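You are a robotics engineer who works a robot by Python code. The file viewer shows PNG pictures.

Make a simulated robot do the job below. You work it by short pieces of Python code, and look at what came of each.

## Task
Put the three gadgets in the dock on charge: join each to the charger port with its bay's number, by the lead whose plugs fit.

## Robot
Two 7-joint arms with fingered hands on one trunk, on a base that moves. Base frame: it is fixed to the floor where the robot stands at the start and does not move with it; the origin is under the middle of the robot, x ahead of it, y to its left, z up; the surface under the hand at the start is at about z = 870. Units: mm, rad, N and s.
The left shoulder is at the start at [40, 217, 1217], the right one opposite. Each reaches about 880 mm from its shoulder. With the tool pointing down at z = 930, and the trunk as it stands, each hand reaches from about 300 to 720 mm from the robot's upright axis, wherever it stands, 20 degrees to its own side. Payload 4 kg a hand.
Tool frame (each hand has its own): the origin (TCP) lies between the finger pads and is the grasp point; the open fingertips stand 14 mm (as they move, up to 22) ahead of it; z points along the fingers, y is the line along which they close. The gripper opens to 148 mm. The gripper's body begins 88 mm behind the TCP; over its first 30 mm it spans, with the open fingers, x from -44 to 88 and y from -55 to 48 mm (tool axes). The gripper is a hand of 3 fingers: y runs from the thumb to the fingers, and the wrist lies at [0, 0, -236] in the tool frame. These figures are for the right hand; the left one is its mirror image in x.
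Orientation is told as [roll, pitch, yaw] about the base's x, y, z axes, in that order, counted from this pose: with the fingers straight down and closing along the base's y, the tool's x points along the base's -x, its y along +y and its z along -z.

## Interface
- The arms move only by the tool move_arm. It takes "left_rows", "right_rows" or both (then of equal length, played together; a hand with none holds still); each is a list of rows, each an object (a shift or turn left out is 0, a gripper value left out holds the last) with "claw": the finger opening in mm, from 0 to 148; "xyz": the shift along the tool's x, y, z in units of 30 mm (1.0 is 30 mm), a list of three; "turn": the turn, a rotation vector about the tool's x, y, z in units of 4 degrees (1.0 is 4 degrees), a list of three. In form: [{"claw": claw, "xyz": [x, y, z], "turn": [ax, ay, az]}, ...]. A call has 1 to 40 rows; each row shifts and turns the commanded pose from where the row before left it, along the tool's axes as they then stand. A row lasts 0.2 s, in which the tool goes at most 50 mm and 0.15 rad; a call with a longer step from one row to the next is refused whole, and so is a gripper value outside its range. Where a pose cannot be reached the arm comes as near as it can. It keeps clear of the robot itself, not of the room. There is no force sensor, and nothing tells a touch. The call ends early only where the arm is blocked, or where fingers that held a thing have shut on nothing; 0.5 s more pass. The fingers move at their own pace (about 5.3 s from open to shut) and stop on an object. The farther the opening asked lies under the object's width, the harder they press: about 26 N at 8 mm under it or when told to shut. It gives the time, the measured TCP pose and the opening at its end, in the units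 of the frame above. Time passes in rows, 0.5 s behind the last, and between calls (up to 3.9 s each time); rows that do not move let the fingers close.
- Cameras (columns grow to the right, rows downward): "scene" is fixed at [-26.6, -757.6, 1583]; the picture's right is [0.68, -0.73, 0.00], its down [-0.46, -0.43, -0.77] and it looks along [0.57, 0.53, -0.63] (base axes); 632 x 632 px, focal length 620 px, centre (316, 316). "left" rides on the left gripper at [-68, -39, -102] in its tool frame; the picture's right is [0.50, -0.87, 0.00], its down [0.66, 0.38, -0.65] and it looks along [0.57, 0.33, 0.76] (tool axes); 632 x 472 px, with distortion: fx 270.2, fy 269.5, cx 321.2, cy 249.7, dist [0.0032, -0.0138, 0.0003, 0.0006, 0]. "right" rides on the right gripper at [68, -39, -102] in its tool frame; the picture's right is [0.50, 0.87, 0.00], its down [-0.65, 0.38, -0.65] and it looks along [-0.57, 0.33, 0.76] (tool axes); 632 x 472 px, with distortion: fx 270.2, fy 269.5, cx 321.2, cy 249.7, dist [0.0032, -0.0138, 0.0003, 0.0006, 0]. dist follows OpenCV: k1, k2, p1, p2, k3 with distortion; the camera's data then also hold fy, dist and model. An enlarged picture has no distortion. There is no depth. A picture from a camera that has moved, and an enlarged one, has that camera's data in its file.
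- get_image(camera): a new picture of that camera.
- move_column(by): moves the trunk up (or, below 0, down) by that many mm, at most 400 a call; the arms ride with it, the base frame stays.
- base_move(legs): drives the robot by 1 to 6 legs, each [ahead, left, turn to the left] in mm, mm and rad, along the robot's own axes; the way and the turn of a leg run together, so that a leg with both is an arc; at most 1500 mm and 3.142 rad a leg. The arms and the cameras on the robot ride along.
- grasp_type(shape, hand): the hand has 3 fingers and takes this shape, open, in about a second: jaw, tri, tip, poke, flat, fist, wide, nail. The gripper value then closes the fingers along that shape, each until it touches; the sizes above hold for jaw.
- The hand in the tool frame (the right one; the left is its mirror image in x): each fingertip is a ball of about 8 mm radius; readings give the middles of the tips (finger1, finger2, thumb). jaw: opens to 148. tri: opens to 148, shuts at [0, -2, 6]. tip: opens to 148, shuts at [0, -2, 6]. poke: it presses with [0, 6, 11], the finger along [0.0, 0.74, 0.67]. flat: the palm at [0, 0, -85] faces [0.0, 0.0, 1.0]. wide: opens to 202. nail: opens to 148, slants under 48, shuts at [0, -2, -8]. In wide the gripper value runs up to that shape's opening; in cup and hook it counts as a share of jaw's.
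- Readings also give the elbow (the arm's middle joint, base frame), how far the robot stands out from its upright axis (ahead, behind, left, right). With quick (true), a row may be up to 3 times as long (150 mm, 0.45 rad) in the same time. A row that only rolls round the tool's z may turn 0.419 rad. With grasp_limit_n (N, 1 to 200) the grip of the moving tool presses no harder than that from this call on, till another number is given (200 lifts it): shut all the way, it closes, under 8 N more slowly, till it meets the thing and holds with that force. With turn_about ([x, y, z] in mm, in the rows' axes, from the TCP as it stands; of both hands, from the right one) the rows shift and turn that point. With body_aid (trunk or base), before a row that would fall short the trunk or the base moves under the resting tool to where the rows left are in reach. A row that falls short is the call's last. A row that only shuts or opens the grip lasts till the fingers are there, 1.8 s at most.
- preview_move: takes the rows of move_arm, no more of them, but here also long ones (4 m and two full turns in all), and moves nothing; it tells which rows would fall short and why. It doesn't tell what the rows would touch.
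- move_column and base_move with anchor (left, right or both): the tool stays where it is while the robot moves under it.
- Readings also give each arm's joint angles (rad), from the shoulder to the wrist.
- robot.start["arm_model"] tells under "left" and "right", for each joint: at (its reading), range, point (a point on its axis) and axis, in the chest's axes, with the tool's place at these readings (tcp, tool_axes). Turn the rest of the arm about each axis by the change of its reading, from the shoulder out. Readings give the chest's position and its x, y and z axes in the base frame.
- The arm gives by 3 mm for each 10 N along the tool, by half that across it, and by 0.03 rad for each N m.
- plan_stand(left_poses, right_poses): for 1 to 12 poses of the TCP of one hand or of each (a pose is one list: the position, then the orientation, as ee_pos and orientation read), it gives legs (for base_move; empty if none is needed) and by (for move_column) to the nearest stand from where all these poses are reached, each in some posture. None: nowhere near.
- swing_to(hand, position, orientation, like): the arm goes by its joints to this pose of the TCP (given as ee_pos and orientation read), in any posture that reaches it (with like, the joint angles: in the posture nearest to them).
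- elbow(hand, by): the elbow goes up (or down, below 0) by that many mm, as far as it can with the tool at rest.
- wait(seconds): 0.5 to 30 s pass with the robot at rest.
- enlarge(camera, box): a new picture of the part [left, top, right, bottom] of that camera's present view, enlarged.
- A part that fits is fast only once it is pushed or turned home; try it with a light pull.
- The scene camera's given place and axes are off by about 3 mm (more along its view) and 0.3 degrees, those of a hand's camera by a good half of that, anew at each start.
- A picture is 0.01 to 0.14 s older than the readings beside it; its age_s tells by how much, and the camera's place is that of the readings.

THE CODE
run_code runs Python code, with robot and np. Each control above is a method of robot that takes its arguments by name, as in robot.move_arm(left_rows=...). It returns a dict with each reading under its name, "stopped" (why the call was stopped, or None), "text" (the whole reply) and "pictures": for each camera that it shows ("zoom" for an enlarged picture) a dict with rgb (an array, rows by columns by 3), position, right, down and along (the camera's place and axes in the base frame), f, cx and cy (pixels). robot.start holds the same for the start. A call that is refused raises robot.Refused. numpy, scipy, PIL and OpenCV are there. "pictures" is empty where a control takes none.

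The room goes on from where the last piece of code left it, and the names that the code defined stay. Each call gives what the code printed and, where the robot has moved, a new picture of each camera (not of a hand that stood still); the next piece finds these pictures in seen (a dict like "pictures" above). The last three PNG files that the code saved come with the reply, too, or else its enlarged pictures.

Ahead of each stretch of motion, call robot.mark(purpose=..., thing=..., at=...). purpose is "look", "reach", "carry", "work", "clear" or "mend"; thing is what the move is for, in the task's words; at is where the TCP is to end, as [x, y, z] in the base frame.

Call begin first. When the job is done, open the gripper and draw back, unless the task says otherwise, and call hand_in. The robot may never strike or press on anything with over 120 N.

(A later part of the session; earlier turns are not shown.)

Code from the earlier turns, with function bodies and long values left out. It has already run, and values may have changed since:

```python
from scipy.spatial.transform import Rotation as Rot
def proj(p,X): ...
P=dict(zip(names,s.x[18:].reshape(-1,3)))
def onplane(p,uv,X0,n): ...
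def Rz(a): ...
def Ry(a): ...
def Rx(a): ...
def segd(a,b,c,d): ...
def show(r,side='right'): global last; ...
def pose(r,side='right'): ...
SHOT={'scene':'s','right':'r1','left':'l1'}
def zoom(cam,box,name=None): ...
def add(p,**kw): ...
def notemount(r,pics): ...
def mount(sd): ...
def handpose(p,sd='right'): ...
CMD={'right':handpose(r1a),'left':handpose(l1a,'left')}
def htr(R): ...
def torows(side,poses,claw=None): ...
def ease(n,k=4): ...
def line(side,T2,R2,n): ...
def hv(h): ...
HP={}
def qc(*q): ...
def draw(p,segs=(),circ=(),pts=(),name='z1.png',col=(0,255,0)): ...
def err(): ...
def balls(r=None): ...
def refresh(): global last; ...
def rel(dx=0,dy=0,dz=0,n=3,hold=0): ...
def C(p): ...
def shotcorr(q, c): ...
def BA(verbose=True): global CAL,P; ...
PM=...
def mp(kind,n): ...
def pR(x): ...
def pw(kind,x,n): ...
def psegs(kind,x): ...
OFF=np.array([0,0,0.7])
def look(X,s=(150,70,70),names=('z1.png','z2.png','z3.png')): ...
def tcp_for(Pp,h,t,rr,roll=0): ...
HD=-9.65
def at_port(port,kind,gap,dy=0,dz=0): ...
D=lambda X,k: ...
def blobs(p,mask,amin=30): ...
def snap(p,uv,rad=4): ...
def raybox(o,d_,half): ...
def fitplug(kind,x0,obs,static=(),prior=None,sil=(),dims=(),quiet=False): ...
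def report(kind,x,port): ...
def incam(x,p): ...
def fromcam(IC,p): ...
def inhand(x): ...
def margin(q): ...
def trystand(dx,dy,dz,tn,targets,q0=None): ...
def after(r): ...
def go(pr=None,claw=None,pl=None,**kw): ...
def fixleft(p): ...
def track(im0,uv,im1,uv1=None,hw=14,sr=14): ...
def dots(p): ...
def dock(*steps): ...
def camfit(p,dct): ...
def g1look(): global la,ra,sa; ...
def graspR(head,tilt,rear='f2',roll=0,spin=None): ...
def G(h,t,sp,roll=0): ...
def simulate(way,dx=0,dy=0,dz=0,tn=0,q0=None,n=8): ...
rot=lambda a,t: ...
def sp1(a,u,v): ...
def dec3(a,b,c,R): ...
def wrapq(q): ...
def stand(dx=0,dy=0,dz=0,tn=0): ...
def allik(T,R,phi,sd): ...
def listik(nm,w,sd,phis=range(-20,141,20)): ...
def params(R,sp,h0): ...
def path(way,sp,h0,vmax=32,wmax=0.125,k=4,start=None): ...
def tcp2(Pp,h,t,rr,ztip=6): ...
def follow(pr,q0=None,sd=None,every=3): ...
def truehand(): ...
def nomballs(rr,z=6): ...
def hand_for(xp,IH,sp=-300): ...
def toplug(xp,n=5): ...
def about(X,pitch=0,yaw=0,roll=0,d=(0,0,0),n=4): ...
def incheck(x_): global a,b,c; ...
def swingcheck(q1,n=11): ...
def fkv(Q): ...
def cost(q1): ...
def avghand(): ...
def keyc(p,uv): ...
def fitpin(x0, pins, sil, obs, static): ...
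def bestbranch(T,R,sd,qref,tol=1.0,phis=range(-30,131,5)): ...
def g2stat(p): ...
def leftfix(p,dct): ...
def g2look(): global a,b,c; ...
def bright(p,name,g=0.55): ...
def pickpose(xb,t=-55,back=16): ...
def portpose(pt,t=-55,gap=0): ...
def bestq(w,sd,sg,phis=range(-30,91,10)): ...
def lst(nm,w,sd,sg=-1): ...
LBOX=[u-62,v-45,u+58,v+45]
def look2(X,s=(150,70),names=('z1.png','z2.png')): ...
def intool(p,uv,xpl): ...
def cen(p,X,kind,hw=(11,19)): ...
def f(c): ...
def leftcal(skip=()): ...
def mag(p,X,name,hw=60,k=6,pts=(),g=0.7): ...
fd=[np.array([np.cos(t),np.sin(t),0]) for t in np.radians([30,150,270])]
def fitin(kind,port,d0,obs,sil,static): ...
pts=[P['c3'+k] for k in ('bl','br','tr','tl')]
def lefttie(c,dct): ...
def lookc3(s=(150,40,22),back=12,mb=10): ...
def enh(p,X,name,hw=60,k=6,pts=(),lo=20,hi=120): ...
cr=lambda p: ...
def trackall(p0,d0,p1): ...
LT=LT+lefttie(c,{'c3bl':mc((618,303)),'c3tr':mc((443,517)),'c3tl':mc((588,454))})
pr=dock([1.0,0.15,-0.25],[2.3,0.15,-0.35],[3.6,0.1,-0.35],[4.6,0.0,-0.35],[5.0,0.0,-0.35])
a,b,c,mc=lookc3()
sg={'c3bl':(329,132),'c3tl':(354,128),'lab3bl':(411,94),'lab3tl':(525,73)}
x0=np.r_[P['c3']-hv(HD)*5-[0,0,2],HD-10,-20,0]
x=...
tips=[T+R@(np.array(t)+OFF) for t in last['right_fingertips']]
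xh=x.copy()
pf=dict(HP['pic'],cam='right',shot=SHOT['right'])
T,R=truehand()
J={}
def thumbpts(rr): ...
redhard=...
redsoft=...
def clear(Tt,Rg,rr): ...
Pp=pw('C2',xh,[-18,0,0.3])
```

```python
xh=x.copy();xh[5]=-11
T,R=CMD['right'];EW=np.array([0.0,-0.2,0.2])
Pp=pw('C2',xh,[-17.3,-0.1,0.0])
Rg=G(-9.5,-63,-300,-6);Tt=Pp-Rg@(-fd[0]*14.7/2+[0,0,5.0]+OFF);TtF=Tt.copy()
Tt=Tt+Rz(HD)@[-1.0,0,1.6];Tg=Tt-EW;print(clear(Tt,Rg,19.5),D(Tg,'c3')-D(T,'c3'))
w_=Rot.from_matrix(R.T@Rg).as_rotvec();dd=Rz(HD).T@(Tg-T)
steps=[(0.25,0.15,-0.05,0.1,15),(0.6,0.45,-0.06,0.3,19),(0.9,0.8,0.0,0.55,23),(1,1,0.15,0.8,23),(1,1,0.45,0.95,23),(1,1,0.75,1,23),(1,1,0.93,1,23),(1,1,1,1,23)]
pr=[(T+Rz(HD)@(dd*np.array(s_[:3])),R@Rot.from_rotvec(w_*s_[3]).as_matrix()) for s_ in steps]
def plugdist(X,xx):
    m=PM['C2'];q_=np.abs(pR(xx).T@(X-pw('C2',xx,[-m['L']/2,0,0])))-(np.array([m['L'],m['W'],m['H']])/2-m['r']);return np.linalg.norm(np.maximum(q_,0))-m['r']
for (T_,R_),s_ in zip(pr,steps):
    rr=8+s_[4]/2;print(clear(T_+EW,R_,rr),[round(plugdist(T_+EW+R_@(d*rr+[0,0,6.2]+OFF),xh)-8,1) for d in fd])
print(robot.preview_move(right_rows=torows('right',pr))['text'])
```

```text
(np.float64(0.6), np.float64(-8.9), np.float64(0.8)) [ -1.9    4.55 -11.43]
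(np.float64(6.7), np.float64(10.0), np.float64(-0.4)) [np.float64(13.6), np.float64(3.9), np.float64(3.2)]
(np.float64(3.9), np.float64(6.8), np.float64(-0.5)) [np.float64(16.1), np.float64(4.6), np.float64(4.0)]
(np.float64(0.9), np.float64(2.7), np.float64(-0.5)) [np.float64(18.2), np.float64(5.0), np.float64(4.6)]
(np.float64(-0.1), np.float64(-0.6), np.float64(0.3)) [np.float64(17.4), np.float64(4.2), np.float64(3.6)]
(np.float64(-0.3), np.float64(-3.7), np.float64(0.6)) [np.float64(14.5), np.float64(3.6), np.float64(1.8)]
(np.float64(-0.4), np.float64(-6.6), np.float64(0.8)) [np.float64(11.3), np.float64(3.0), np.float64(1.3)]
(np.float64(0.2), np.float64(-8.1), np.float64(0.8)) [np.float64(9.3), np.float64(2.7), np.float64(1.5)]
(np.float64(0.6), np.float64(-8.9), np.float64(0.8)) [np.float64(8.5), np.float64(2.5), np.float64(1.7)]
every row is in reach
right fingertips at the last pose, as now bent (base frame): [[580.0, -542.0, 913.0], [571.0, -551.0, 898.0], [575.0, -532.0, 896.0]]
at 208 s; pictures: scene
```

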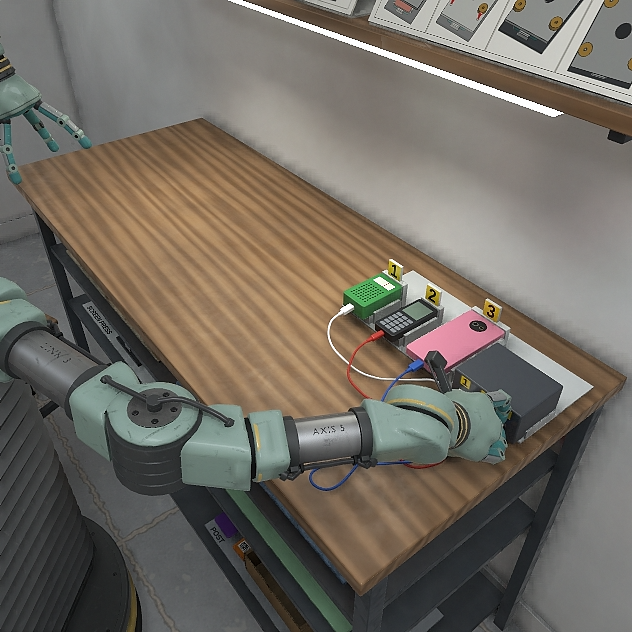

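```python
steps=[(0.7,0.1,-0.05,0.1,13),(1.6,0.35,-0.06,0.3,17),(2.2,0.7,0.0,0.55,23),(2.3,0.95,0.18,0.8,23),(2.2,1.05,0.48,0.95,23),(1.8,1.05,0.78,1,23),(1.3,1,0.95,1,23),(1,1,1,1,23)]
pr=[(T+Rz(HD)@(dd*np.array(s_[:3])),R@Rot.from_rotvec(w_*s_[3]).as_matrix()) for s_ in steps]
for (T_,R_),s_ in zip(pr,steps):
    rr=8+s_[4]/2;print(clear(T_+EW,R_,rr),[round(plugdist(T_+EW+R_@(d*rr+[0,0,6.2]+OFF),xh)-8,1) for d in fd])
robot.mark(purpose='mend',thing='new grip on the blue plug hanging in charger port 3',at=Tg.round(1).tolist())
r=go(pr,[s_[4] for s_ in steps],grasp_limit_n=5)
a,b,c,mc=lookc3(s=(190,46,22),back=18,mb=16)
```

```text
(np.float64(8.0), np.float64(11.0), np.float64(1.1)) [np.float64(12.8), np.float64(3.8), np.float64(3.2)]
(np.float64(5.8), np.float64(8.1), np.float64(1.9)) [np.float64(15.3), np.float64(5.0), np.float64(3.8)]
(np.float64(2.1), np.float64(3.5), np.float64(2.0)) [np.float64(18.2), np.float64(6.2), np.float64(4.4)]
(np.float64(1.1), np.float64(0.3), np.float64(2.8)) [np.float64(17.2), np.float64(5.0), np.float64(3.2)]
(np.float64(0.4), np.float64(-3.5), np.float64(2.9)) [np.float64(14.5), np.float64(3.8), np.float64(1.8)]
(np.float64(0.7), np.float64(-6.4), np.float64(2.3)) [np.float64(11.2), np.float64(3.1), np.float64(1.3)]
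(np.float64(0.6), np.float64(-8.2), np.float64(1.3)) [np.float64(9.2), np.float64(2.8), np.float64(1.4)]
(np.float64(0.6), np.float64(-8.9), np.float64(0.8)) [np.float64(8.5), np.float64(2.5), np.float64(1.7)]
stopped None t 209.9
  ee_pos [571.2, -541.6, 903.9]
  orientation [0.863, 0.796, -2.334]
  opening 22.7
  fingertips [[17.1, 9.4, 6.5], [-16.9, 10.3, 6.2], [0.2, -18.8, 5.9]]
  joint angles [1.796, 2.285, -1.813, 1.19, -1.26, 0.476, -2.941]
  elbow [127.0, -348.9, 1051.5]
 cmd [ 571.76 -541.18  904.5 ] [ 66.46 -20.64 -61.15] cam-based [ 572.   -541.36  905.23] [ 66.62 -20.77 -61.02] err [ 0.24 -0.18  0.73]
leftcal ['s2', 's3', 'wall', 'w', 'rb'] [-0.32  0.1   0.44  0.14  0.2   0.09] 1.1
[0.0031, -0.0007, 1.0] {'c3bl': array([334., 133.]), 'c3tl': array([359., 131.]), 'lab3bl': array([426., 105.]), 'lab3tl': array([534.,  92.])}
z3.png [array([636., 350.]), array([569., 379.]), array([555., 450.]), array([623., 421.])]
at 210 s; pictures: scene, right, z1.png, z2.png, z3.png
```

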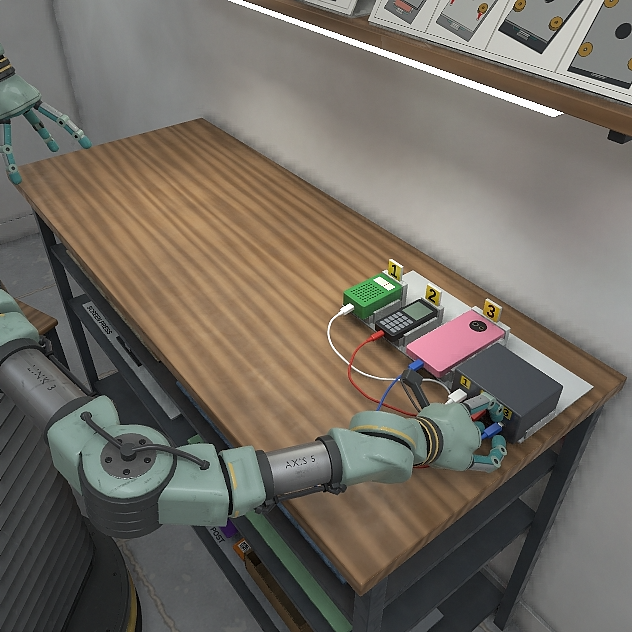

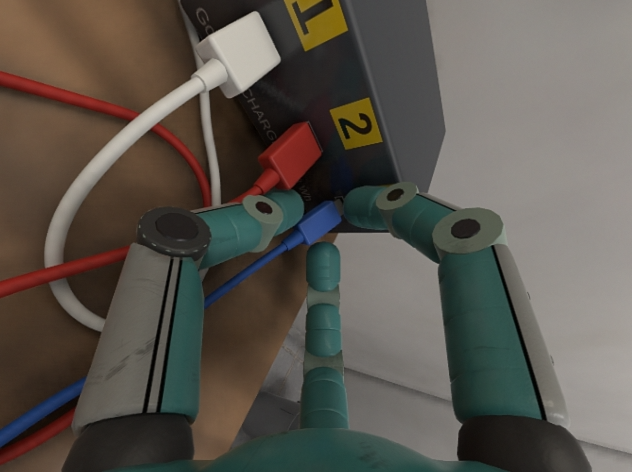

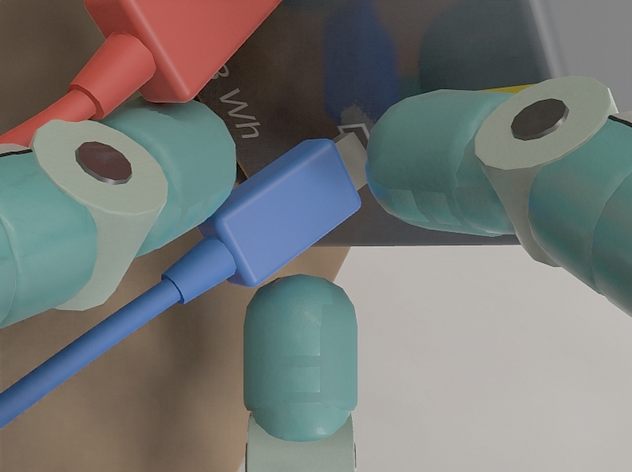

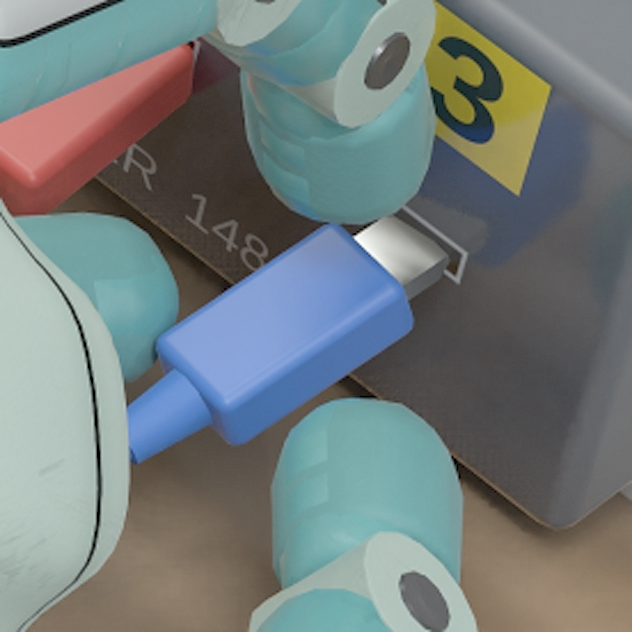

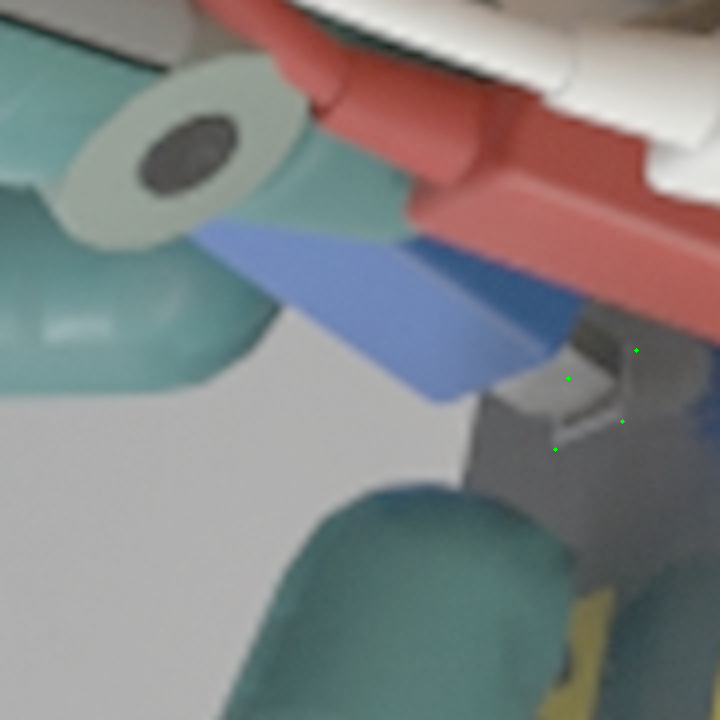

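```python
sg={'c3bl':(338,126),'c3tl':(363,124)}
camfit(a,sg)
lefttie(c,{'c3tr':mc((553,446)),'c3tl':mc((622,415))})
x=fitplug('C2',xh,[(a,{'rel':(174,289)}),(b,{'f1':(449,257)})],static=[(a,sg)],
  sil=[(a,[(255,175),(285,152),(342,160),(354,186),(335,229),(290,261),(240,285),(316,139)]),(b,[(200,304),(300,240),(370,258),(412,315),(370,358),(280,420),(157,348)]),(c,[mc((330,338)),mc((400,384)),mc((470,396)),mc((575,322))])],prior=np.array([3,3,3,8,8,8.]))
report('C2',x,'c3')
T,R=truehand();print(T-CMD['right'][0],params(R,-300,-10))
for rr,zz in ((19.4,6.3),(14.7,5.0)):
    print(rr,[pR(x).T@(T+R@(d*rr+[0,0,zz]+OFF)-x[:3]) for d in fd])
tips=[T+R@(d*19.4+[0,0,6.3]+OFF) for d in fd]
for p_,n in ((a,'z1.png'),(b,'z2.png'),(c,'z3.png')): draw(dict(p_,rgb=(255*(p_['rgb']/255.)**0.6).astype(np.uint8)),psegs('C2',x),[(t,8) for t in tips],name=n)
```

```text
camfit 2 1.4 [-1.04 -0.37 -0.55]
lefttie [ 0.17 -0.09  0.28] 1.7
plug [ 589.56 -548.1   900.06  -20.77  -19.73   -8.95] sd [0.07 0.07 0.1  0.33 0.55 1.26] cost 12.2 {}
 res [-0.1  0.1 -1.1 -0.7 -0.2 -0.6  0.  -0.3  0.8 -0.3  0.5  1.5  0.3 -0.  -0.3  0.8  0.3 -0.   2.1 -1.  -1.   2.  -0.6] shot [-0.9 -1.3 -1.7  0.1 -0.  -0.4]
tip-port (ahead,left,up) [ 0.31 -0.11 -0.05] yaw -11.12 pitch(down+) -19.73 roll -8.95
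[-0.3  -0.95 -0.28] [  -9.32  -62.91 -300.     -5.83]
19.4 [array([ 1.85,  0.62, 18.97]), array([-14.89, -17.67,  -3.71]), array([-22.29,  14.85,   0.42])]
14.7 [array([-2.33, -0.02, 16.55]), array([-15.01, -13.88,  -0.64]), array([-20.62,  10.76,   2.49])]
at 210 s; pictures: z1.png, z2.png, z3.png
```

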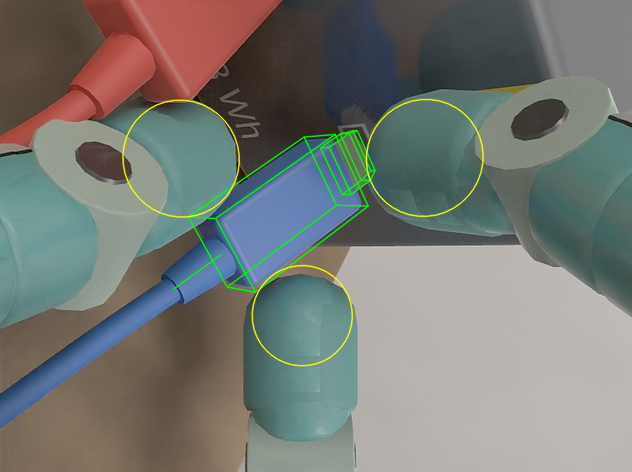

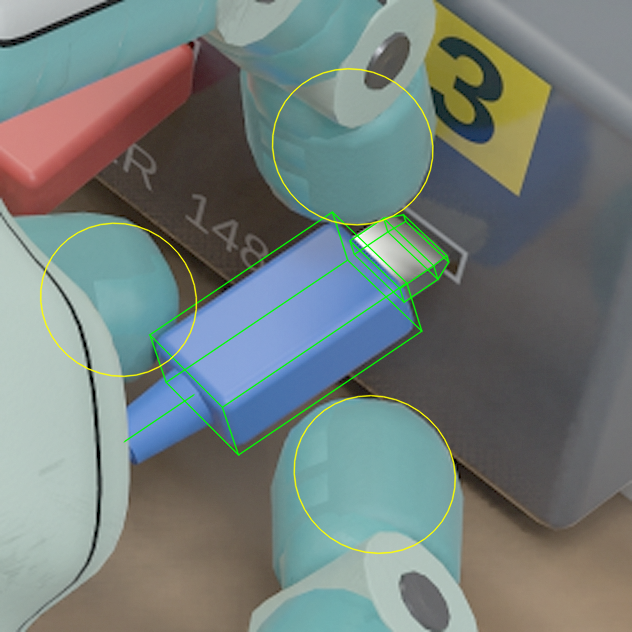

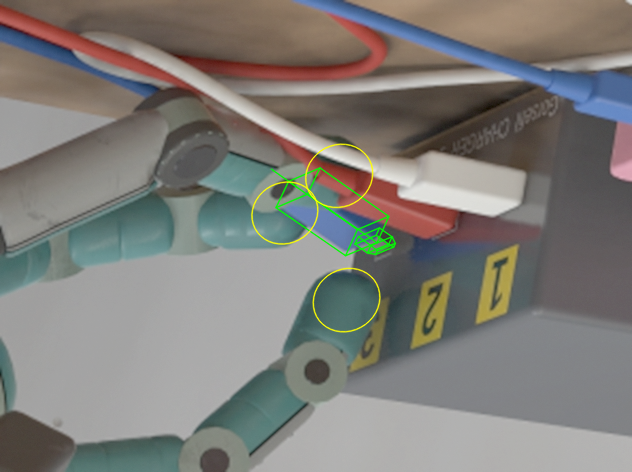

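```python
T,R=CMD['right'];Tt=truehand()[0];sh=pR(x)@[0.6,0.6,-0.2]
pr=[(T+sh*s_,R) for s_ in (0.0,0.5,1,1,1)]
tip=pw('C2',x,'tip')
W=Rz(HD-4)@Ry(-3)@Rx(-2.5)@pR(x).T
w=Rot.from_matrix(W).as_rotvec();print(np.degrees(w))
for s_ in ease(8):
    Ws=Rot.from_rotvec(w*s_).as_matrix()
    pr.append((T+sh+(Ws-np.eye(3))@(Tt+sh-tip)+Rz(HD)@np.array([-1.2,0,0.3])*min(1,s_*3),Ws@R))
print(params(pr[-1][1],-300,-10),D(pr[-1][0],'c3'),clear(pr[-1][0],pr[-1][1],14.7))
IC=incam(x,a)
robot.mark(purpose='mend',thing='blue plug gripped anew and levelled at charger port 3',at=pr[-1][0].round(1).tolist())
r=go(pr,10,grasp_limit_n=5)
a,b,c,mc=lookc3()
```

```text
[11.01 14.1   8.34]
[  -0.8   -48.   -300.      3.75] [-23.58   1.07   9.31] (np.float64(7.5), np.float64(10.9), np.float64(0.3))
Traceback (most recent call last):
  File "code203", line 12, in <module>
    r=go(pr,10,grasp_limit_n=5)
  File "code50", line 18, in go
    if not t.startswith('every row'): raise RuntimeError(t)
                                      ^^^^^^^^^^^^^^^^^^^^^
RuntimeError: right hand would fall short: row 10 (row 10: joint 7 at its end (1 is at the shoulder); short by 2.0 mm and 0.07 rad; another posture of the arm reaches the last pose; with body_aid the robot looks for a place from which the rows are in reach)
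right fingertips at the last pose, as now bent (base frame): [[589.0, -547.0, 922.0], [569.0, -562.0, 899.0], [570.0, -528.0, 902.0]]
at 210 s; pictures: scene
```

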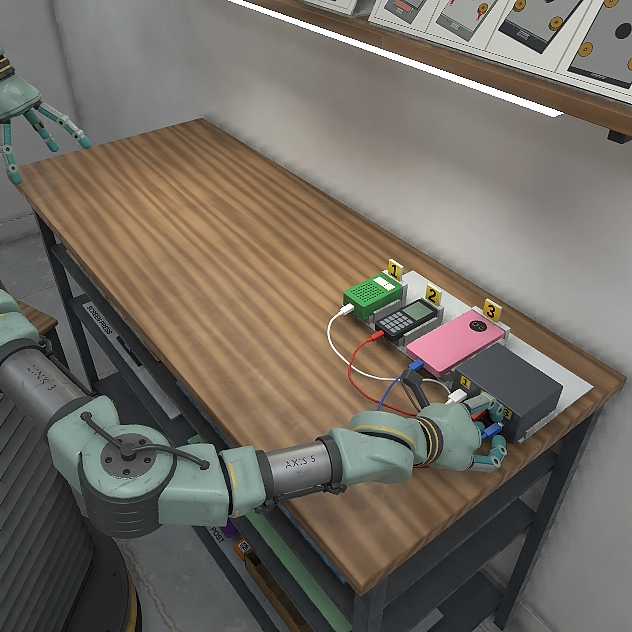

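```python
sd=stand()
def lst2(T_,R_,sd,phis=range(40,150,10)):
    for ph in phis:
        for q,El in allik(T_,R_,np.radians(ph),sd):
            if q[1]>1.6 and q[0]>0.5 and q[5]>0: print('  ',ph,q,El.round(),round(margin(q).min(),2))
print('now');lst2(*CMD['right'],sd)
print('end');lst2(*pr[-1],sd)
for h_,t_,rl in ((-5,-48,2),(-1,-54,2),(-5,-54,2),(-9,-50,0)):
    print(h_,t_,rl);lst2(pr[-1][0],G(h_,t_,-300,rl),sd,range(80,150,15))
```

```text
now
   40 [ 1.13  2.11 -2.05  1.18  0.95  0.42  1.79] [ 188. -345. 1164.] 0.45
   50 [ 1.27  2.15 -2.02  1.18  0.63  0.33  2.03] [ 170. -350. 1146.] 0.42
   60 [ 1.41  2.19 -1.98  1.18  0.14  0.27  2.43] [ 155. -353. 1125.] 0.38
   70 [ 1.54  2.22 -1.93  1.18 -0.45  0.28  2.89] [ 143. -355. 1101.] 0.11
   80 [ 1.67  2.25 -1.88  1.18 -0.93  0.35 -3.08] [ 135. -354. 1076.] -0.08
   90 [ 1.8   2.27 -1.83  1.18 -1.25  0.46 -2.93] [ 131. -351. 1051.] 0.07
   100 [ 1.92  2.29 -1.77  1.18 -1.5   0.58 -2.88] [ 131. -346. 1025.] 0.12
   110 [ 2.05  2.3  -1.71  1.18 -1.69  0.71 -2.89] [ 135. -339. 1000.] 0.11
   120 [ 2.17  2.31 -1.65  1.18 -1.86  0.84 -2.92] [ 143. -331.  976.] 0.08
   130 [ 2.3   2.32 -1.59  1.18 -2.02  0.96 -2.98] [ 155. -321.  955.] 0.02
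   140 [ 2.42  2.32 -1.53  1.18 -2.17  1.09 -3.06] [ 171. -310.  937.] -0.05
end
   40 [ 1.13  1.96 -2.03  0.67 -0.12  1.    2.62] [ 238. -335. 1143.] 0.39
   50 [ 1.24  1.98 -1.96  0.67 -0.34  0.99  2.7 ] [ 229. -339. 1133.] 0.3
   60 [ 1.36  2.   -1.9   0.67 -0.56  1.01  2.78] [ 222. -341. 1123.] 0.22
   70 [ 1.47  2.02 -1.84  0.67 -0.78  1.04  2.85] [ 217. -343. 1111.] 0.15
   80 [ 1.58  2.03 -1.77  0.67 -1.    1.08  2.91] [ 213. -344. 1098.] 0.1
   90 [ 1.69  2.04 -1.7   0.67 -1.21  1.14  2.94] [ 212. -344. 1085.] 0.06
   100 [ 1.8   2.04 -1.63  0.67 -1.42  1.21  2.96] [ 213. -343. 1072.] 0.04
   110 [ 1.91  2.04 -1.56  0.67 -1.62  1.28  2.97] [ 215. -340. 1059.] 0.03
   120 [ 2.02  2.04 -1.49  0.67 -1.81  1.36  2.96] [ 220. -337. 1047.] 0.04
   130 [ 2.13  2.03 -1.42  0.67 -2.01  1.44  2.93] [ 227. -334. 1037.] 0.07
   140 [ 2.24  2.02 -1.36  0.67 -2.2   1.52  2.89] [ 235. -329. 1027.] 0.11
-5 -48 2
   80 [ 1.55  2.09 -1.74  0.85 -1.07  0.91  3.13] [ 192. -349. 1103.] -0.13
   95 [ 1.74  2.1  -1.66  0.85 -1.4   1.03 -3.1 ] [ 190. -348. 1076.] -0.1
   110 [ 1.92  2.1  -1.57  0.85 -1.71  1.17 -3.1 ] [ 194. -344. 1050.] -0.1
   125 [ 2.11  2.1  -1.49  0.85 -1.99  1.32 -3.14] [ 204. -337. 1027.] -0.14
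   140 [ 2.29  2.09 -1.4   0.85 -2.27  1.47  3.07] [ 220. -328. 1007.] -0.07
-1 -54 2
   80 [ 1.62  2.1  -1.81  0.8  -0.87  0.92  2.88] [ 187. -349. 1091.] 0.12
   95 [ 1.79  2.12 -1.71  0.8  -1.21  1.01  2.97] [ 186. -348. 1066.] 0.04
   110 [ 1.96  2.12 -1.61  0.8  -1.52  1.13  3.  ] [ 189. -343. 1042.] 0.01
   125 [ 2.12  2.12 -1.5   0.8  -1.82  1.27  2.98] [ 199. -337. 1020.] 0.02
   140 [ 2.29  2.11 -1.4   0.8  -2.11  1.41  2.93] [ 213. -328. 1002.] 0.07
-5 -54 2
   80 [ 1.6   2.14 -1.8   0.91 -0.93  0.79  3.07] [ 174. -351. 1093.] -0.06
   95 [ 1.78  2.16 -1.71  0.91 -1.28  0.91 -3.13] [ 171. -350. 1064.] -0.13
   110 [ 1.96  2.16 -1.61  0.91 -1.6   1.05 -3.1 ] [ 176. -345. 1036.] -0.1
   125 [ 2.14  2.16 -1.52  0.91 -1.89  1.21 -3.13] [ 187. -337. 1010.] -0.13
   140 [ 2.32  2.15 -1.43  0.91 -2.16  1.37  3.08] [ 204. -326.  988.] -0.08
-9 -50 0
   80 [ 1.55  2.14 -1.75  1.   -1.16  0.74 -2.94] [ 171. -352. 1103.] 0.06
   95 [ 1.75  2.16 -1.68  1.   -1.5   0.89 -2.88] [ 169. -351. 1071.] 0.12
   110 [ 1.95  2.17 -1.6   1.   -1.79  1.05 -2.9 ] [ 174. -345. 1039.] 0.1
   125 [ 2.14  2.16 -1.52  1.   -2.06  1.23 -2.96] [ 187. -337. 1010.] 0.04
   140 [ 2.34  2.16 -1.45  1.   -2.32  1.39 -3.06] [ 205. -325.  986.] -0.06
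at 210 s; pictures: none, as the robot has not moved
```

```python
T,R=CMD['right'];Tt=truehand()[0];sh=pR(x)@[0.6,0.3,-0.2]
pr=[(T+sh*s_,R) for s_ in (0.0,0.5,1,1,1)]
W=G(-8.8,-48.5,-300,1.0)@R.T
w=Rot.from_matrix(W).as_rotvec();print(np.degrees(w),Rot.from_matrix(Rz(HD).T@W@pR(x)).as_euler('ZYX',degrees=True))
for s_ in ease(8):
    Ws=Rot.from_rotvec(w*s_).as_matrix()
    pr.append((T+sh+(Ws-np.eye(3))@(Tt+sh-tip)+Rz(HD)@np.array([-1.6,0,0.3])*min(1,s_*3),Ws@R))
print(params(pr[-1][1],-300,-10),D(pr[-1][0],'c3'),clear(pr[-1][0],pr[-1][1],14.7))
robot.mark(purpose='mend',thing='blue plug gripped anew and levelled at charger port 3',at=pr[-1][0].round(1).tolist())
r=go(pr,10,grasp_limit_n=5)
a,b,c,mc=lookc3()
xp=fromcam(IC,a);report('C2',xp,'c3')
for n in ['b1','b2','f1','f2','rel']: print(n,[proj(C(p_),pw('C2',xp,n)).round() for p_ in (a,b,c)])
```

```text
[ 9.18 13.2   0.06] [-11.86  -4.1   -5.08]
[  -8.8  -48.5 -300.     1. ] [-23.88   4.37   8.95] (np.float64(3.5), np.float64(5.2), np.float64(0.5))
stopped None t 213.3
  ee_pos [571.3, -542.3, 910.8]
  orientation [0.5, 0.716, -2.588]
  opening 13.8
  fingertips [[6.8, 3.2, 2.7], [-12.6, 9.1, 6.4], [-0.7, -12.6, 5.7]]
  joint angles [1.555, 2.154, -1.716, 1.016, -1.222, 0.791, -2.911]
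  elbow [168.7, -350.3, 1102.7]
 cmd [ 572.08 -541.76  911.21] [ 60.12 -22.93 -44.  ] cam-based [ 572.47 -542.08  911.52] [ 60.19 -22.74 -44.18] err [ 0.39 -0.32  0.31]
leftcal ['s2', 's3', 'wall', 'w', 'rb'] [ 0.4  -0.25 -0.33 -0.03 -0.09 -0.08] 1.1
[0.0036, -0.0011, 1.0] {'c3bl': array([334., 137.]), 'c3tl': array([360., 137.]), 'lab3bl': array([425., 113.]), 'lab3tl': array([542., 108.])}
z3.png [array([545., 336.]), array([478., 365.]), array([464., 436.]), array([532., 407.])]
tip-port (ahead,left,up) [-0.03  0.67  0.76] yaw -11.96 pitch(down+) -4.35 roll -5.47
b1 [array([352., 221.]), array([361., 295.]), array([326., 247.])]
b2 [array([324., 161.]), array([302., 238.]), array([346., 240.])]
f1 [array([383., 191.]), array([414., 269.]), array([349., 251.])]
f2 [array([360., 140.]), array([363., 220.]), array([366., 245.])]
rel [array([127., 341.]), array([ 36., 413.]), array([229., 203.])]
at 213 s; pictures: scene, right, z1.png, z2.png, z3.png
```

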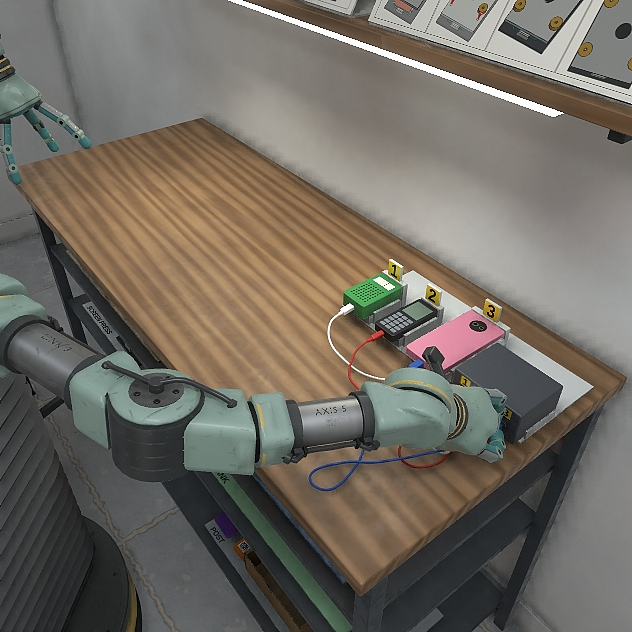

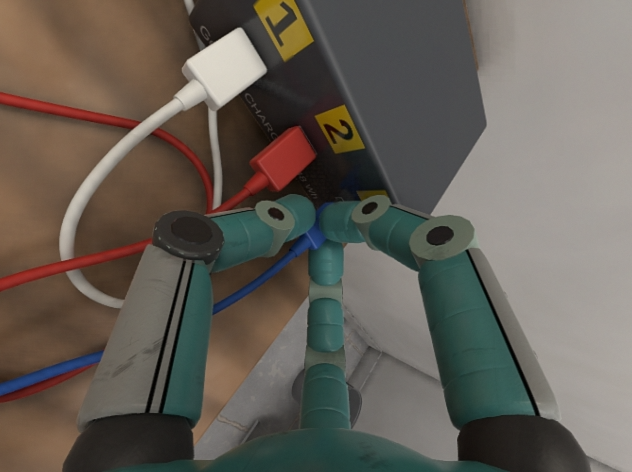

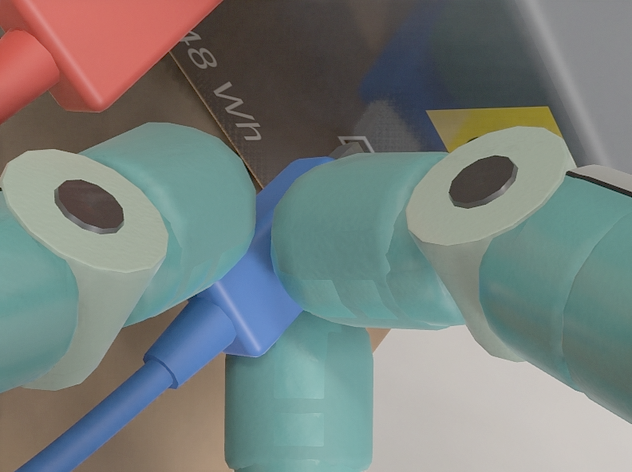

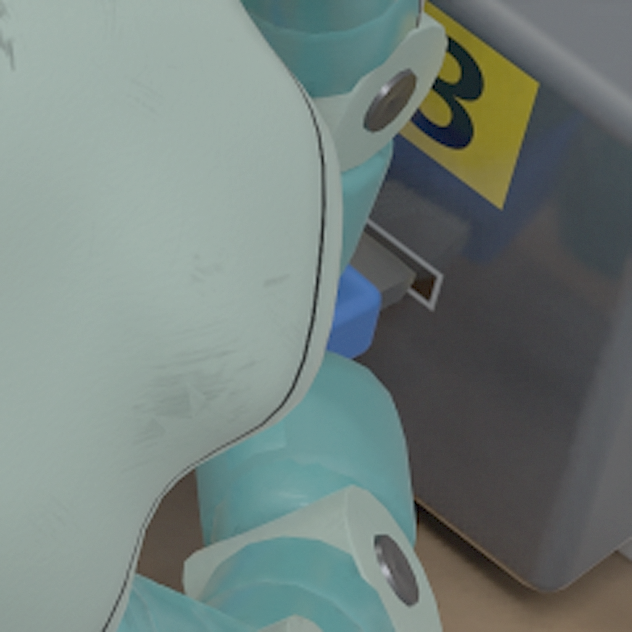

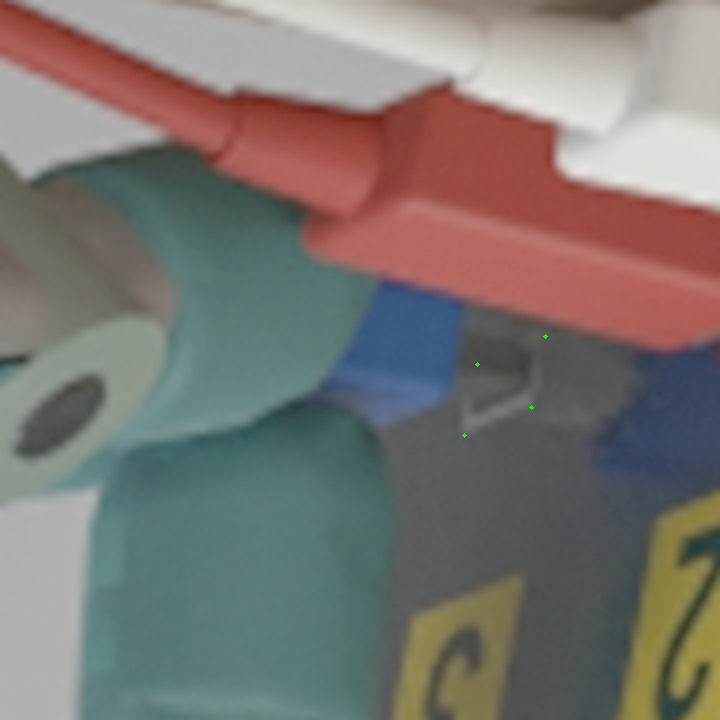

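```python
X=P['c3']-hv(HD)*3
ma=enh(a,X,'z1.png',60,6,pts,20,110);mb=enh(b,P['c3']-hv(HD)*3,'z2.png',70,5,pts,20,110);mc=enh(c,X-hv(HD)*3,'z3.png',45,8,pts,20,90)
```

```text
z1.png [array([247.,  74.]), array([479., 451.]), array([636., 459.]), array([404.,  72.])]
z2.png [array([209., 185.]), array([666., 535.]), array([716., 364.]), array([256.,  14.])]
z3.png [array([626., 296.]), array([492., 354.]), array([465., 495.]), array([600., 438.])]
at 213 s; pictures: z1.png, z2.png, z3.png
```

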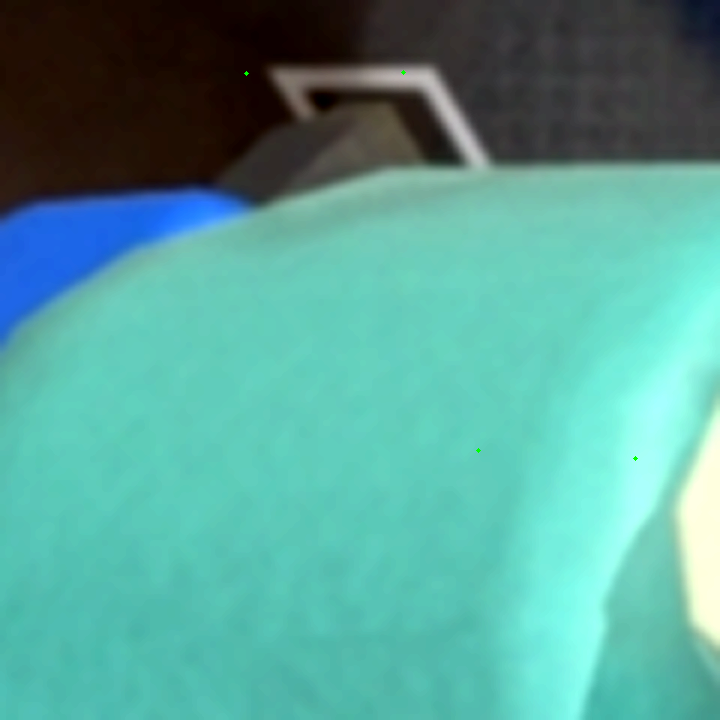

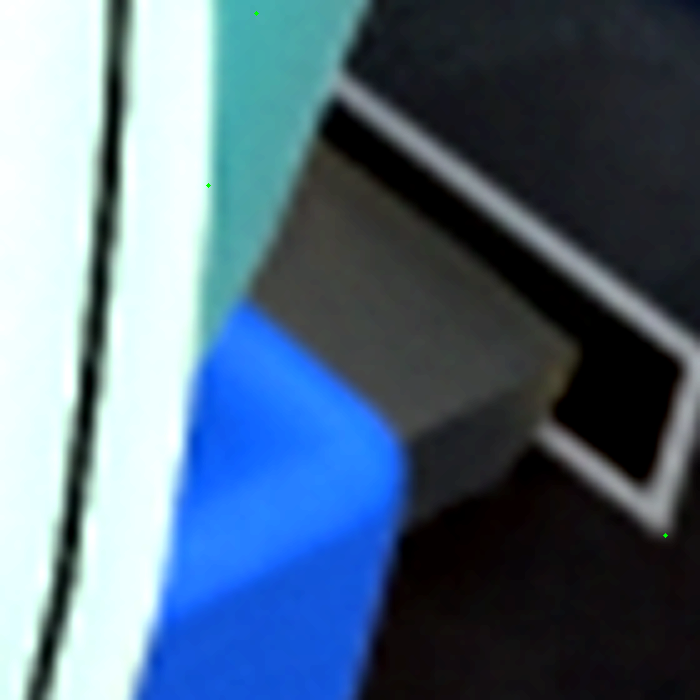

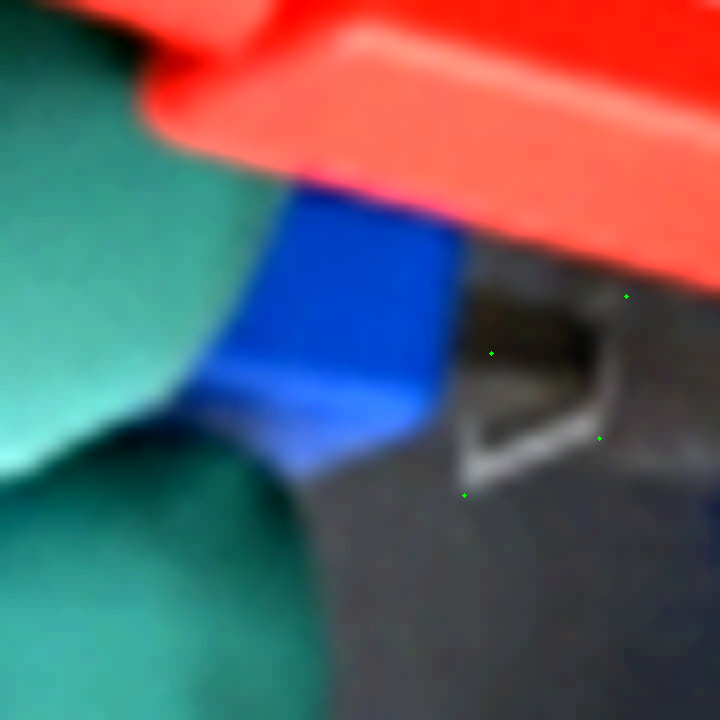

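```python
sg={'c3bl':ma((264,66)),'c3tl':ma((434,66)),'lab3bl':(427,111),'lab3tl':(548,106)}
camfit(a,sg);xp=fromcam(IC,a);report('C2',xp,'c3')
LT=LT+lefttie(c,{'c3tr':mc((461,490)),'c3tl':mc((601,429))})
x=fitplug('C2',xp,[(a,{'f2':ma((387,102)),'rel':(160,373)}),(b,{'f1':mb((581,347))})],static=[(a,sg)],
  sil=[(a,[ma((120,195)),(243,355),(282,335),(294,320),(193,299)]),(b,[mb((290,335)),mb((360,395)),mb((385,580)),(362,353)]),(c,[mc((370,450)),mc((455,310))])],prior=np.array([2,2,2,6,4,8.]))
report('C2',x,'c3')
T,R=truehand();tips=[T+R@(np.array(t)+OFF) for t in last['right_fingertips']]
print([pR(x).T@(t-x[:3]) for t in tips],pR(x).T@(x[:3]-T))
print(truehand()[0]-CMD['right'][0],last['chest axes'][2])
draw(dict(a,rgb=(255*(a['rgb']/255.)**0.6).astype(np.uint8)),psegs('C2',x),[(t,8) for t in tips],name='z1.png')
EW=truehand()[0]-CMD['right'][0];IH=inhand(x);IC=incam(x,a);wf=hand_for(at_port('c3','C2',-3),IH);print(wf)
for df,dl,dz,tn in ((0,0,0,0),(0,-60,0,0),(0,-100,0,0),(0,-140,0,0),(0,0,0,-0.2),(0,0,80,0),(0,0,-80,0),(0,0,0,-0.35)):
    d_=hv(HD)*df+hv(HD+90)*dl;print(df,dl,dz,tn);lst2(wf[:3],G(*wf[3:]),stand(d_[0],d_[1],dz,tn),range(70,120,15))
```

```text
camfit 4 6.9 [-0.03 -0.19 -0.73]
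tip-port (ahead,left,up) [-0.03  0.47  0.03] yaw -11.98 pitch(down+) -4.35 roll -5.46
lefttie [ 0.1  -0.11  0.21] 1.9
plug [ 588.86 -547.57  902.31  -16.06    2.48    2.69] sd [0.08 0.07 0.11 0.55 0.64 1.38] cost 50.9 {}
 res [ 1.4 -1.4  1.4 -0.7 -0.8  2.2 -0.2  5.  -1.1 -2.5 -5.1  1.   1.9 -0.7 -0.7 -2.9 -0.9] shot [-0.7  0.5 -0.3 -0.2 -0.4  0.2]
tip-port (ahead,left,up) [-0.02  0.75 -0.23] yaw -6.41 pitch(down+) 2.48 roll 2.69
[array([-10.88,   2.98,  11.82]), array([-14.79, -12.95,  -0.66]), array([-18.81,  11.46,  -1.6 ])] [18.1  -1.28 -8.2 ]
[-0.   -0.05  0.12] [0.0036, -0.0011, 1.0]
[ 573.93 -545.16  910.33   -2.35  -50.62 -300.     -1.98]
0 0 0 0
   70 [ 1.45  2.1  -1.82  0.89 -0.78  0.77  2.96] [ 189. -350. 1117.] 0.04
   85 [ 1.64  2.12 -1.74  0.89 -1.14  0.88  3.08] [ 182. -351. 1089.] -0.07
   100 [ 1.82  2.13 -1.65  0.89 -1.47  1.01  3.12] [ 182. -348. 1061.] -0.12
   115 [ 2.01  2.13 -1.57  0.89 -1.77  1.16  3.12] [ 189. -342. 1034.] -0.11
0 -60 0 0
   70 [ 1.39  2.18 -1.77  1.24 -0.99  0.54 -2.92] [ 151. -412. 1133.] 0.08
   85 [ 1.61  2.2  -1.72  1.24 -1.38  0.71 -2.79] [ 142. -413. 1093.] 0.21
   100 [ 1.83  2.22 -1.67  1.24 -1.69  0.91 -2.78] [ 141. -410. 1052.] 0.22
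   115 [ 2.05  2.23 -1.62  1.24 -1.95  1.11 -2.84] [ 150. -401. 1012.] 0.16
0 -100 0 0
   70 [ 1.36  2.2  -1.74  1.42 -1.24  0.45 -2.58] [ 137. -451. 1141.] 0.37
   85 [ 1.6   2.22 -1.72  1.42 -1.58  0.66 -2.51] [ 126. -453. 1095.] 0.34
   100 [ 1.84  2.24 -1.69  1.42 -1.84  0.89 -2.56] [ 126. -449. 1047.] 0.32
   115 [ 2.07  2.26 -1.66  1.42 -2.07  1.11 -2.66] [ 136. -438. 1002.] 0.31
0 -140 0 0
   70 [ 1.33  2.21 -1.71  1.57 -1.58  0.41 -2.18] [ 130. -490. 1147.] 0.36
   85 [ 1.6   2.23 -1.72  1.57 -1.81  0.65 -2.24] [ 118. -493. 1096.] 0.34
   100 [ 1.85  2.25 -1.71  1.57 -2.    0.89 -2.35] [ 117. -488. 1043.] 0.31
   115 [ 2.1   2.27 -1.7   1.57 -2.19  1.13 -2.49] [ 127. -475.  994.] 0.29
0 0 0 -0.2
   70 [ 1.32  1.86 -1.69  0.96 -0.84  0.68  3.12] [ 170. -374. 1120.] -0.12
   85 [ 1.68  1.88 -1.79  0.96 -1.22  0.8  -3.04] [ 163. -376. 1090.] -0.04
   100 [ 2.    1.9  -1.86  0.96 -1.55  0.95 -3.  ] [ 163. -373. 1059.] -0.0
   115 [ 2.3   1.94 -1.89  0.96 -1.84  1.11 -3.03] [ 170. -366. 1029.] -0.02
0 0 80 0
   70 [ 1.74  2.06 -2.12  0.78 -0.68  0.73  2.8 ] [ 204. -344. 1145.] 0.2
   85 [ 1.9   2.1  -2.01  0.78 -1.05  0.81  2.92] [ 197. -342. 1122.] 0.08
   100 [ 2.05  2.13 -1.9   0.78 -1.39  0.92  2.98] [ 195. -338. 1098.] 0.02
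   115 [ 2.21  2.15 -1.78  0.78 -1.69  1.05  2.99] [ 200. -330. 1076.] 0.02
0 0 -80 0
   70 [ 1.22  2.13 -1.58  0.9  -0.82  0.88  3.03] [ 185. -346. 1083.] -0.03
   85 [ 1.4   2.13 -1.49  0.9  -1.17  0.99  3.13] [ 181. -350. 1055.] -0.13
   100 [ 1.59  2.12 -1.41  0.9  -1.49  1.12 -3.11] [ 182. -351. 1027.] -0.11
   115 [ 1.78  2.1  -1.33  0.9  -1.79  1.27 -3.12] [ 191. -348.  999.] -0.12
0 0 0 -0.35
   70 [ 0.82  1.67 -1.17  0.95 -0.88  0.65 -3.08] [ 162. -385. 1120.] -0.08
   85 [ 1.91  1.67 -2.02  0.95 -1.26  0.77 -2.97] [ 155. -387. 1090.] 0.03
   100 [ 2.54  1.74 -2.4   0.95 -1.58  0.92 -2.94] [ 155. -384. 1059.] 0.07
   115 [ 2.86  1.82 -2.48  0.95 -1.87  1.08 -2.97] [ 162. -377. 1030.] 0.04
at 213 s; pictures: z1.png
```

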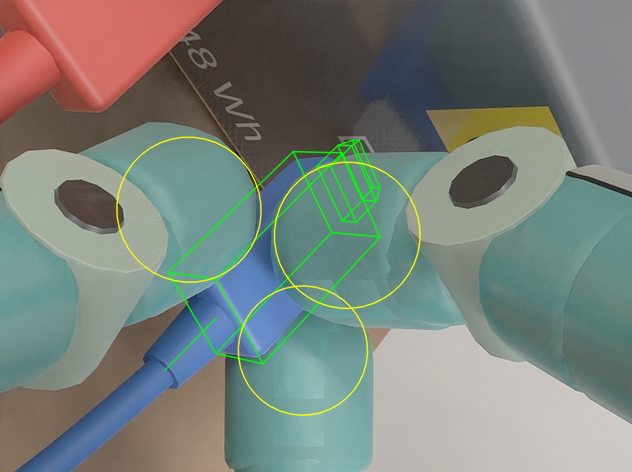

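```python
x=fitplug('C2',x,[(a,{'f2':ma((387,102)),'rel':(160,373)}),(b,{'f1':mb((581,347))})],static=[(a,sg)],
  sil=[(a,[ma((120,195)),(243,355),(294,320)]),(b,[mb((290,335)),mb((360,395)),mb((385,580)),(362,353)]),(c,[mc((370,450)),mc((455,310))])],prior=np.array([2,2,2,6,4,8.]))
report('C2',x,'c3')
T,R=truehand();tips=[T+R@(np.array(t)+OFF) for t in last['right_fingertips']]
print([pR(x).T@(t-x[:3]) for t in tips],pR(x).T@(x[:3]-T))
for yw in (0,1,2):
    pr=about(pw('C2',x,'tip'),pitch=-1.5,yaw=yw,roll=-1,d=(10,-2,0),n=6);print(yw,robot.preview_move(right_rows=torows('right',pr))['text'][:150]);lst2(*pr[-1],stand(),range(80,120,10))
```

```text
plug [ 588.76 -547.55  902.45  -15.86    0.57   -4.05] sd [0.09 0.07 0.11 0.55 0.71 1.69] cost 8.5 {}
 res [-0.1 -1.5 -0.8 -0.1 -0.7 -0.3  0.9  0.7 -0.4  0.3  0.1  0.5 -0.9 -0.4  0.1] shot [ 0.1 -0.4 -1.3  0.1  0.1 -0. ]
tip-port (ahead,left,up) [-0.12  0.77  0.13] yaw -6.21 pitch(down+) 0.57 roll -4.05
[array([-9.8 ,  1.25, 11.67]), array([-14.21, -13.09,  -2.45]), array([-18.13,  11.26,  -0.38])] [17.14  0.   -8.13]
0 every row is in reach
right fingertips at the last pose, as now bent (base frame): [[588.0, -546.0, 914.0], [580.0, -559.0, 902.0], [583.0, -535.0, 90
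   80 [ 1.56  2.12 -1.75  0.97 -1.15  0.75 -2.95] [ 182. -351. 1102.] 0.05
   90 [ 1.69  2.13 -1.71  0.97 -1.38  0.84 -2.91] [ 180. -350. 1081.] 0.09
   100 [ 1.82  2.13 -1.66  0.97 -1.59  0.94 -2.9 ] [ 181. -348. 1060.] 0.1
   110 [ 1.95  2.14 -1.61  0.97 -1.78  1.05 -2.91] [ 185. -344. 1040.] 0.09
1 every row is in reach
right fingertips at the last pose, as now bent (base frame): [[588.0, -546.0, 914.0], [580.0, -560.0, 902.0], [582.0, -535.0, 90
   80 [ 1.56  2.11 -1.76  0.94 -1.12  0.77 -3.01] [ 185. -350. 1101.] -0.01
   90 [ 1.69  2.12 -1.71  0.94 -1.35  0.86 -2.96] [ 182. -350. 1081.] 0.04
   100 [ 1.82  2.13 -1.66  0.94 -1.56  0.96 -2.95] [ 183. -348. 1061.] 0.05
   110 [ 1.95  2.13 -1.61  0.94 -1.76  1.06 -2.96] [ 187. -344. 1041.] 0.04
2 every row is in reach
right fingertips at the last pose, as now bent (base frame): [[588.0, -547.0, 914.0], [580.0, -560.0, 902.0], [582.0, -535.0, 90
   80 [ 1.57  2.1  -1.76  0.92 -1.09  0.79 -3.06] [ 187. -350. 1100.] -0.06
   90 [ 1.69  2.11 -1.71  0.92 -1.33  0.88 -3.01] [ 185. -350. 1081.] -0.01
   100 [ 1.82  2.12 -1.66  0.92 -1.54  0.97 -3.  ] [ 186. -348. 1061.] 0.0
   110 [ 1.95  2.12 -1.6   0.92 -1.73  1.08 -3.  ] [ 189. -344. 1043.] -0.0
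at 213 s; pictures: scene
```

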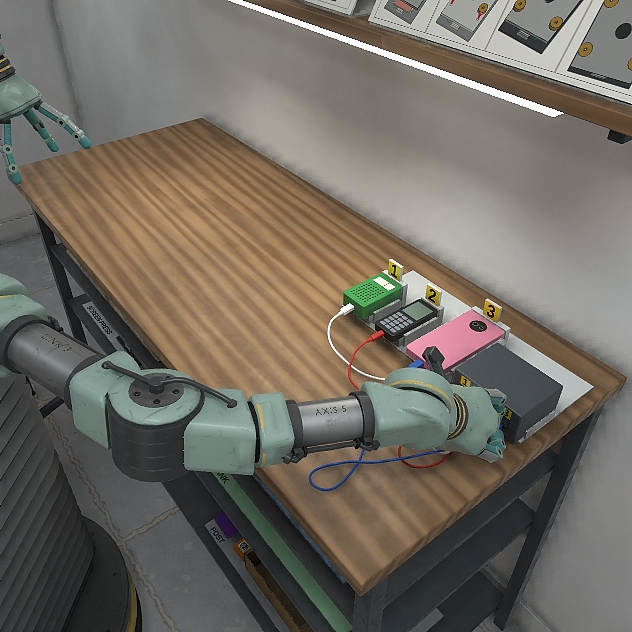

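```python
IC=incam(x,a)
pr=about(pw('C2',x,'tip'),pitch=-1.2,yaw=1.2,roll=2.0,d=(0.4,-0.9,-0.1),n=3)
T1,R1=pr[-1]
pr+=[(T1+Rz(HD)@np.array(s_),R1) for s_ in ([1.0,-0.2,0],[2.2,-0.5,0],[3.1,-0.9,0],[3.5,-1.2,0])]
robot.mark(purpose='work',thing='plug of the blue lead into charger port 3',at=(T1+hv(HD)*7).round(1).tolist())
r=go(pr,10,grasp_limit_n=6)
a,b,c,mc=lookc3()
```

```text
stopped None t 214.7
  ee_pos [573.4, -545.0, 910.3]
  orientation [0.475, 0.753, -2.585]
  opening 13.7
  fingertips [[6.5, 2.7, 2.6], [-11.9, 8.6, 4.9], [-0.7, -12.6, 5.7]]
  joint angles [1.695, 2.14, -1.693, 0.929, -1.319, 0.918, -3.002]
  elbow [174.6, -350.3, 1085.5]
 cmd [ 575.22 -545.22  910.72] [ 61.53 -25.22 -44.48] cam-based [ 572.82 -544.83  909.75] [ 61.24 -25.18 -44.17] err [-2.39  0.39 -0.97]
leftcal ['s2', 's3', 'wall', 'w', 'rb'] [ 0.25 -0.24 -0.3  -0.09  0.02 -0.06] 1.0
[0.0034, -0.0009, 1.0] {'c3bl': array([335., 139.]), 'c3tl': array([361., 137.]), 'lab3bl': array([425., 106.]), 'lab3tl': array([542.,  93.])}
z3.png [array([548., 336.]), array([481., 365.]), array([467., 436.]), array([535., 408.])]
at 215 s; pictures: scene, right, z1.png, z2.png, z3.png
```

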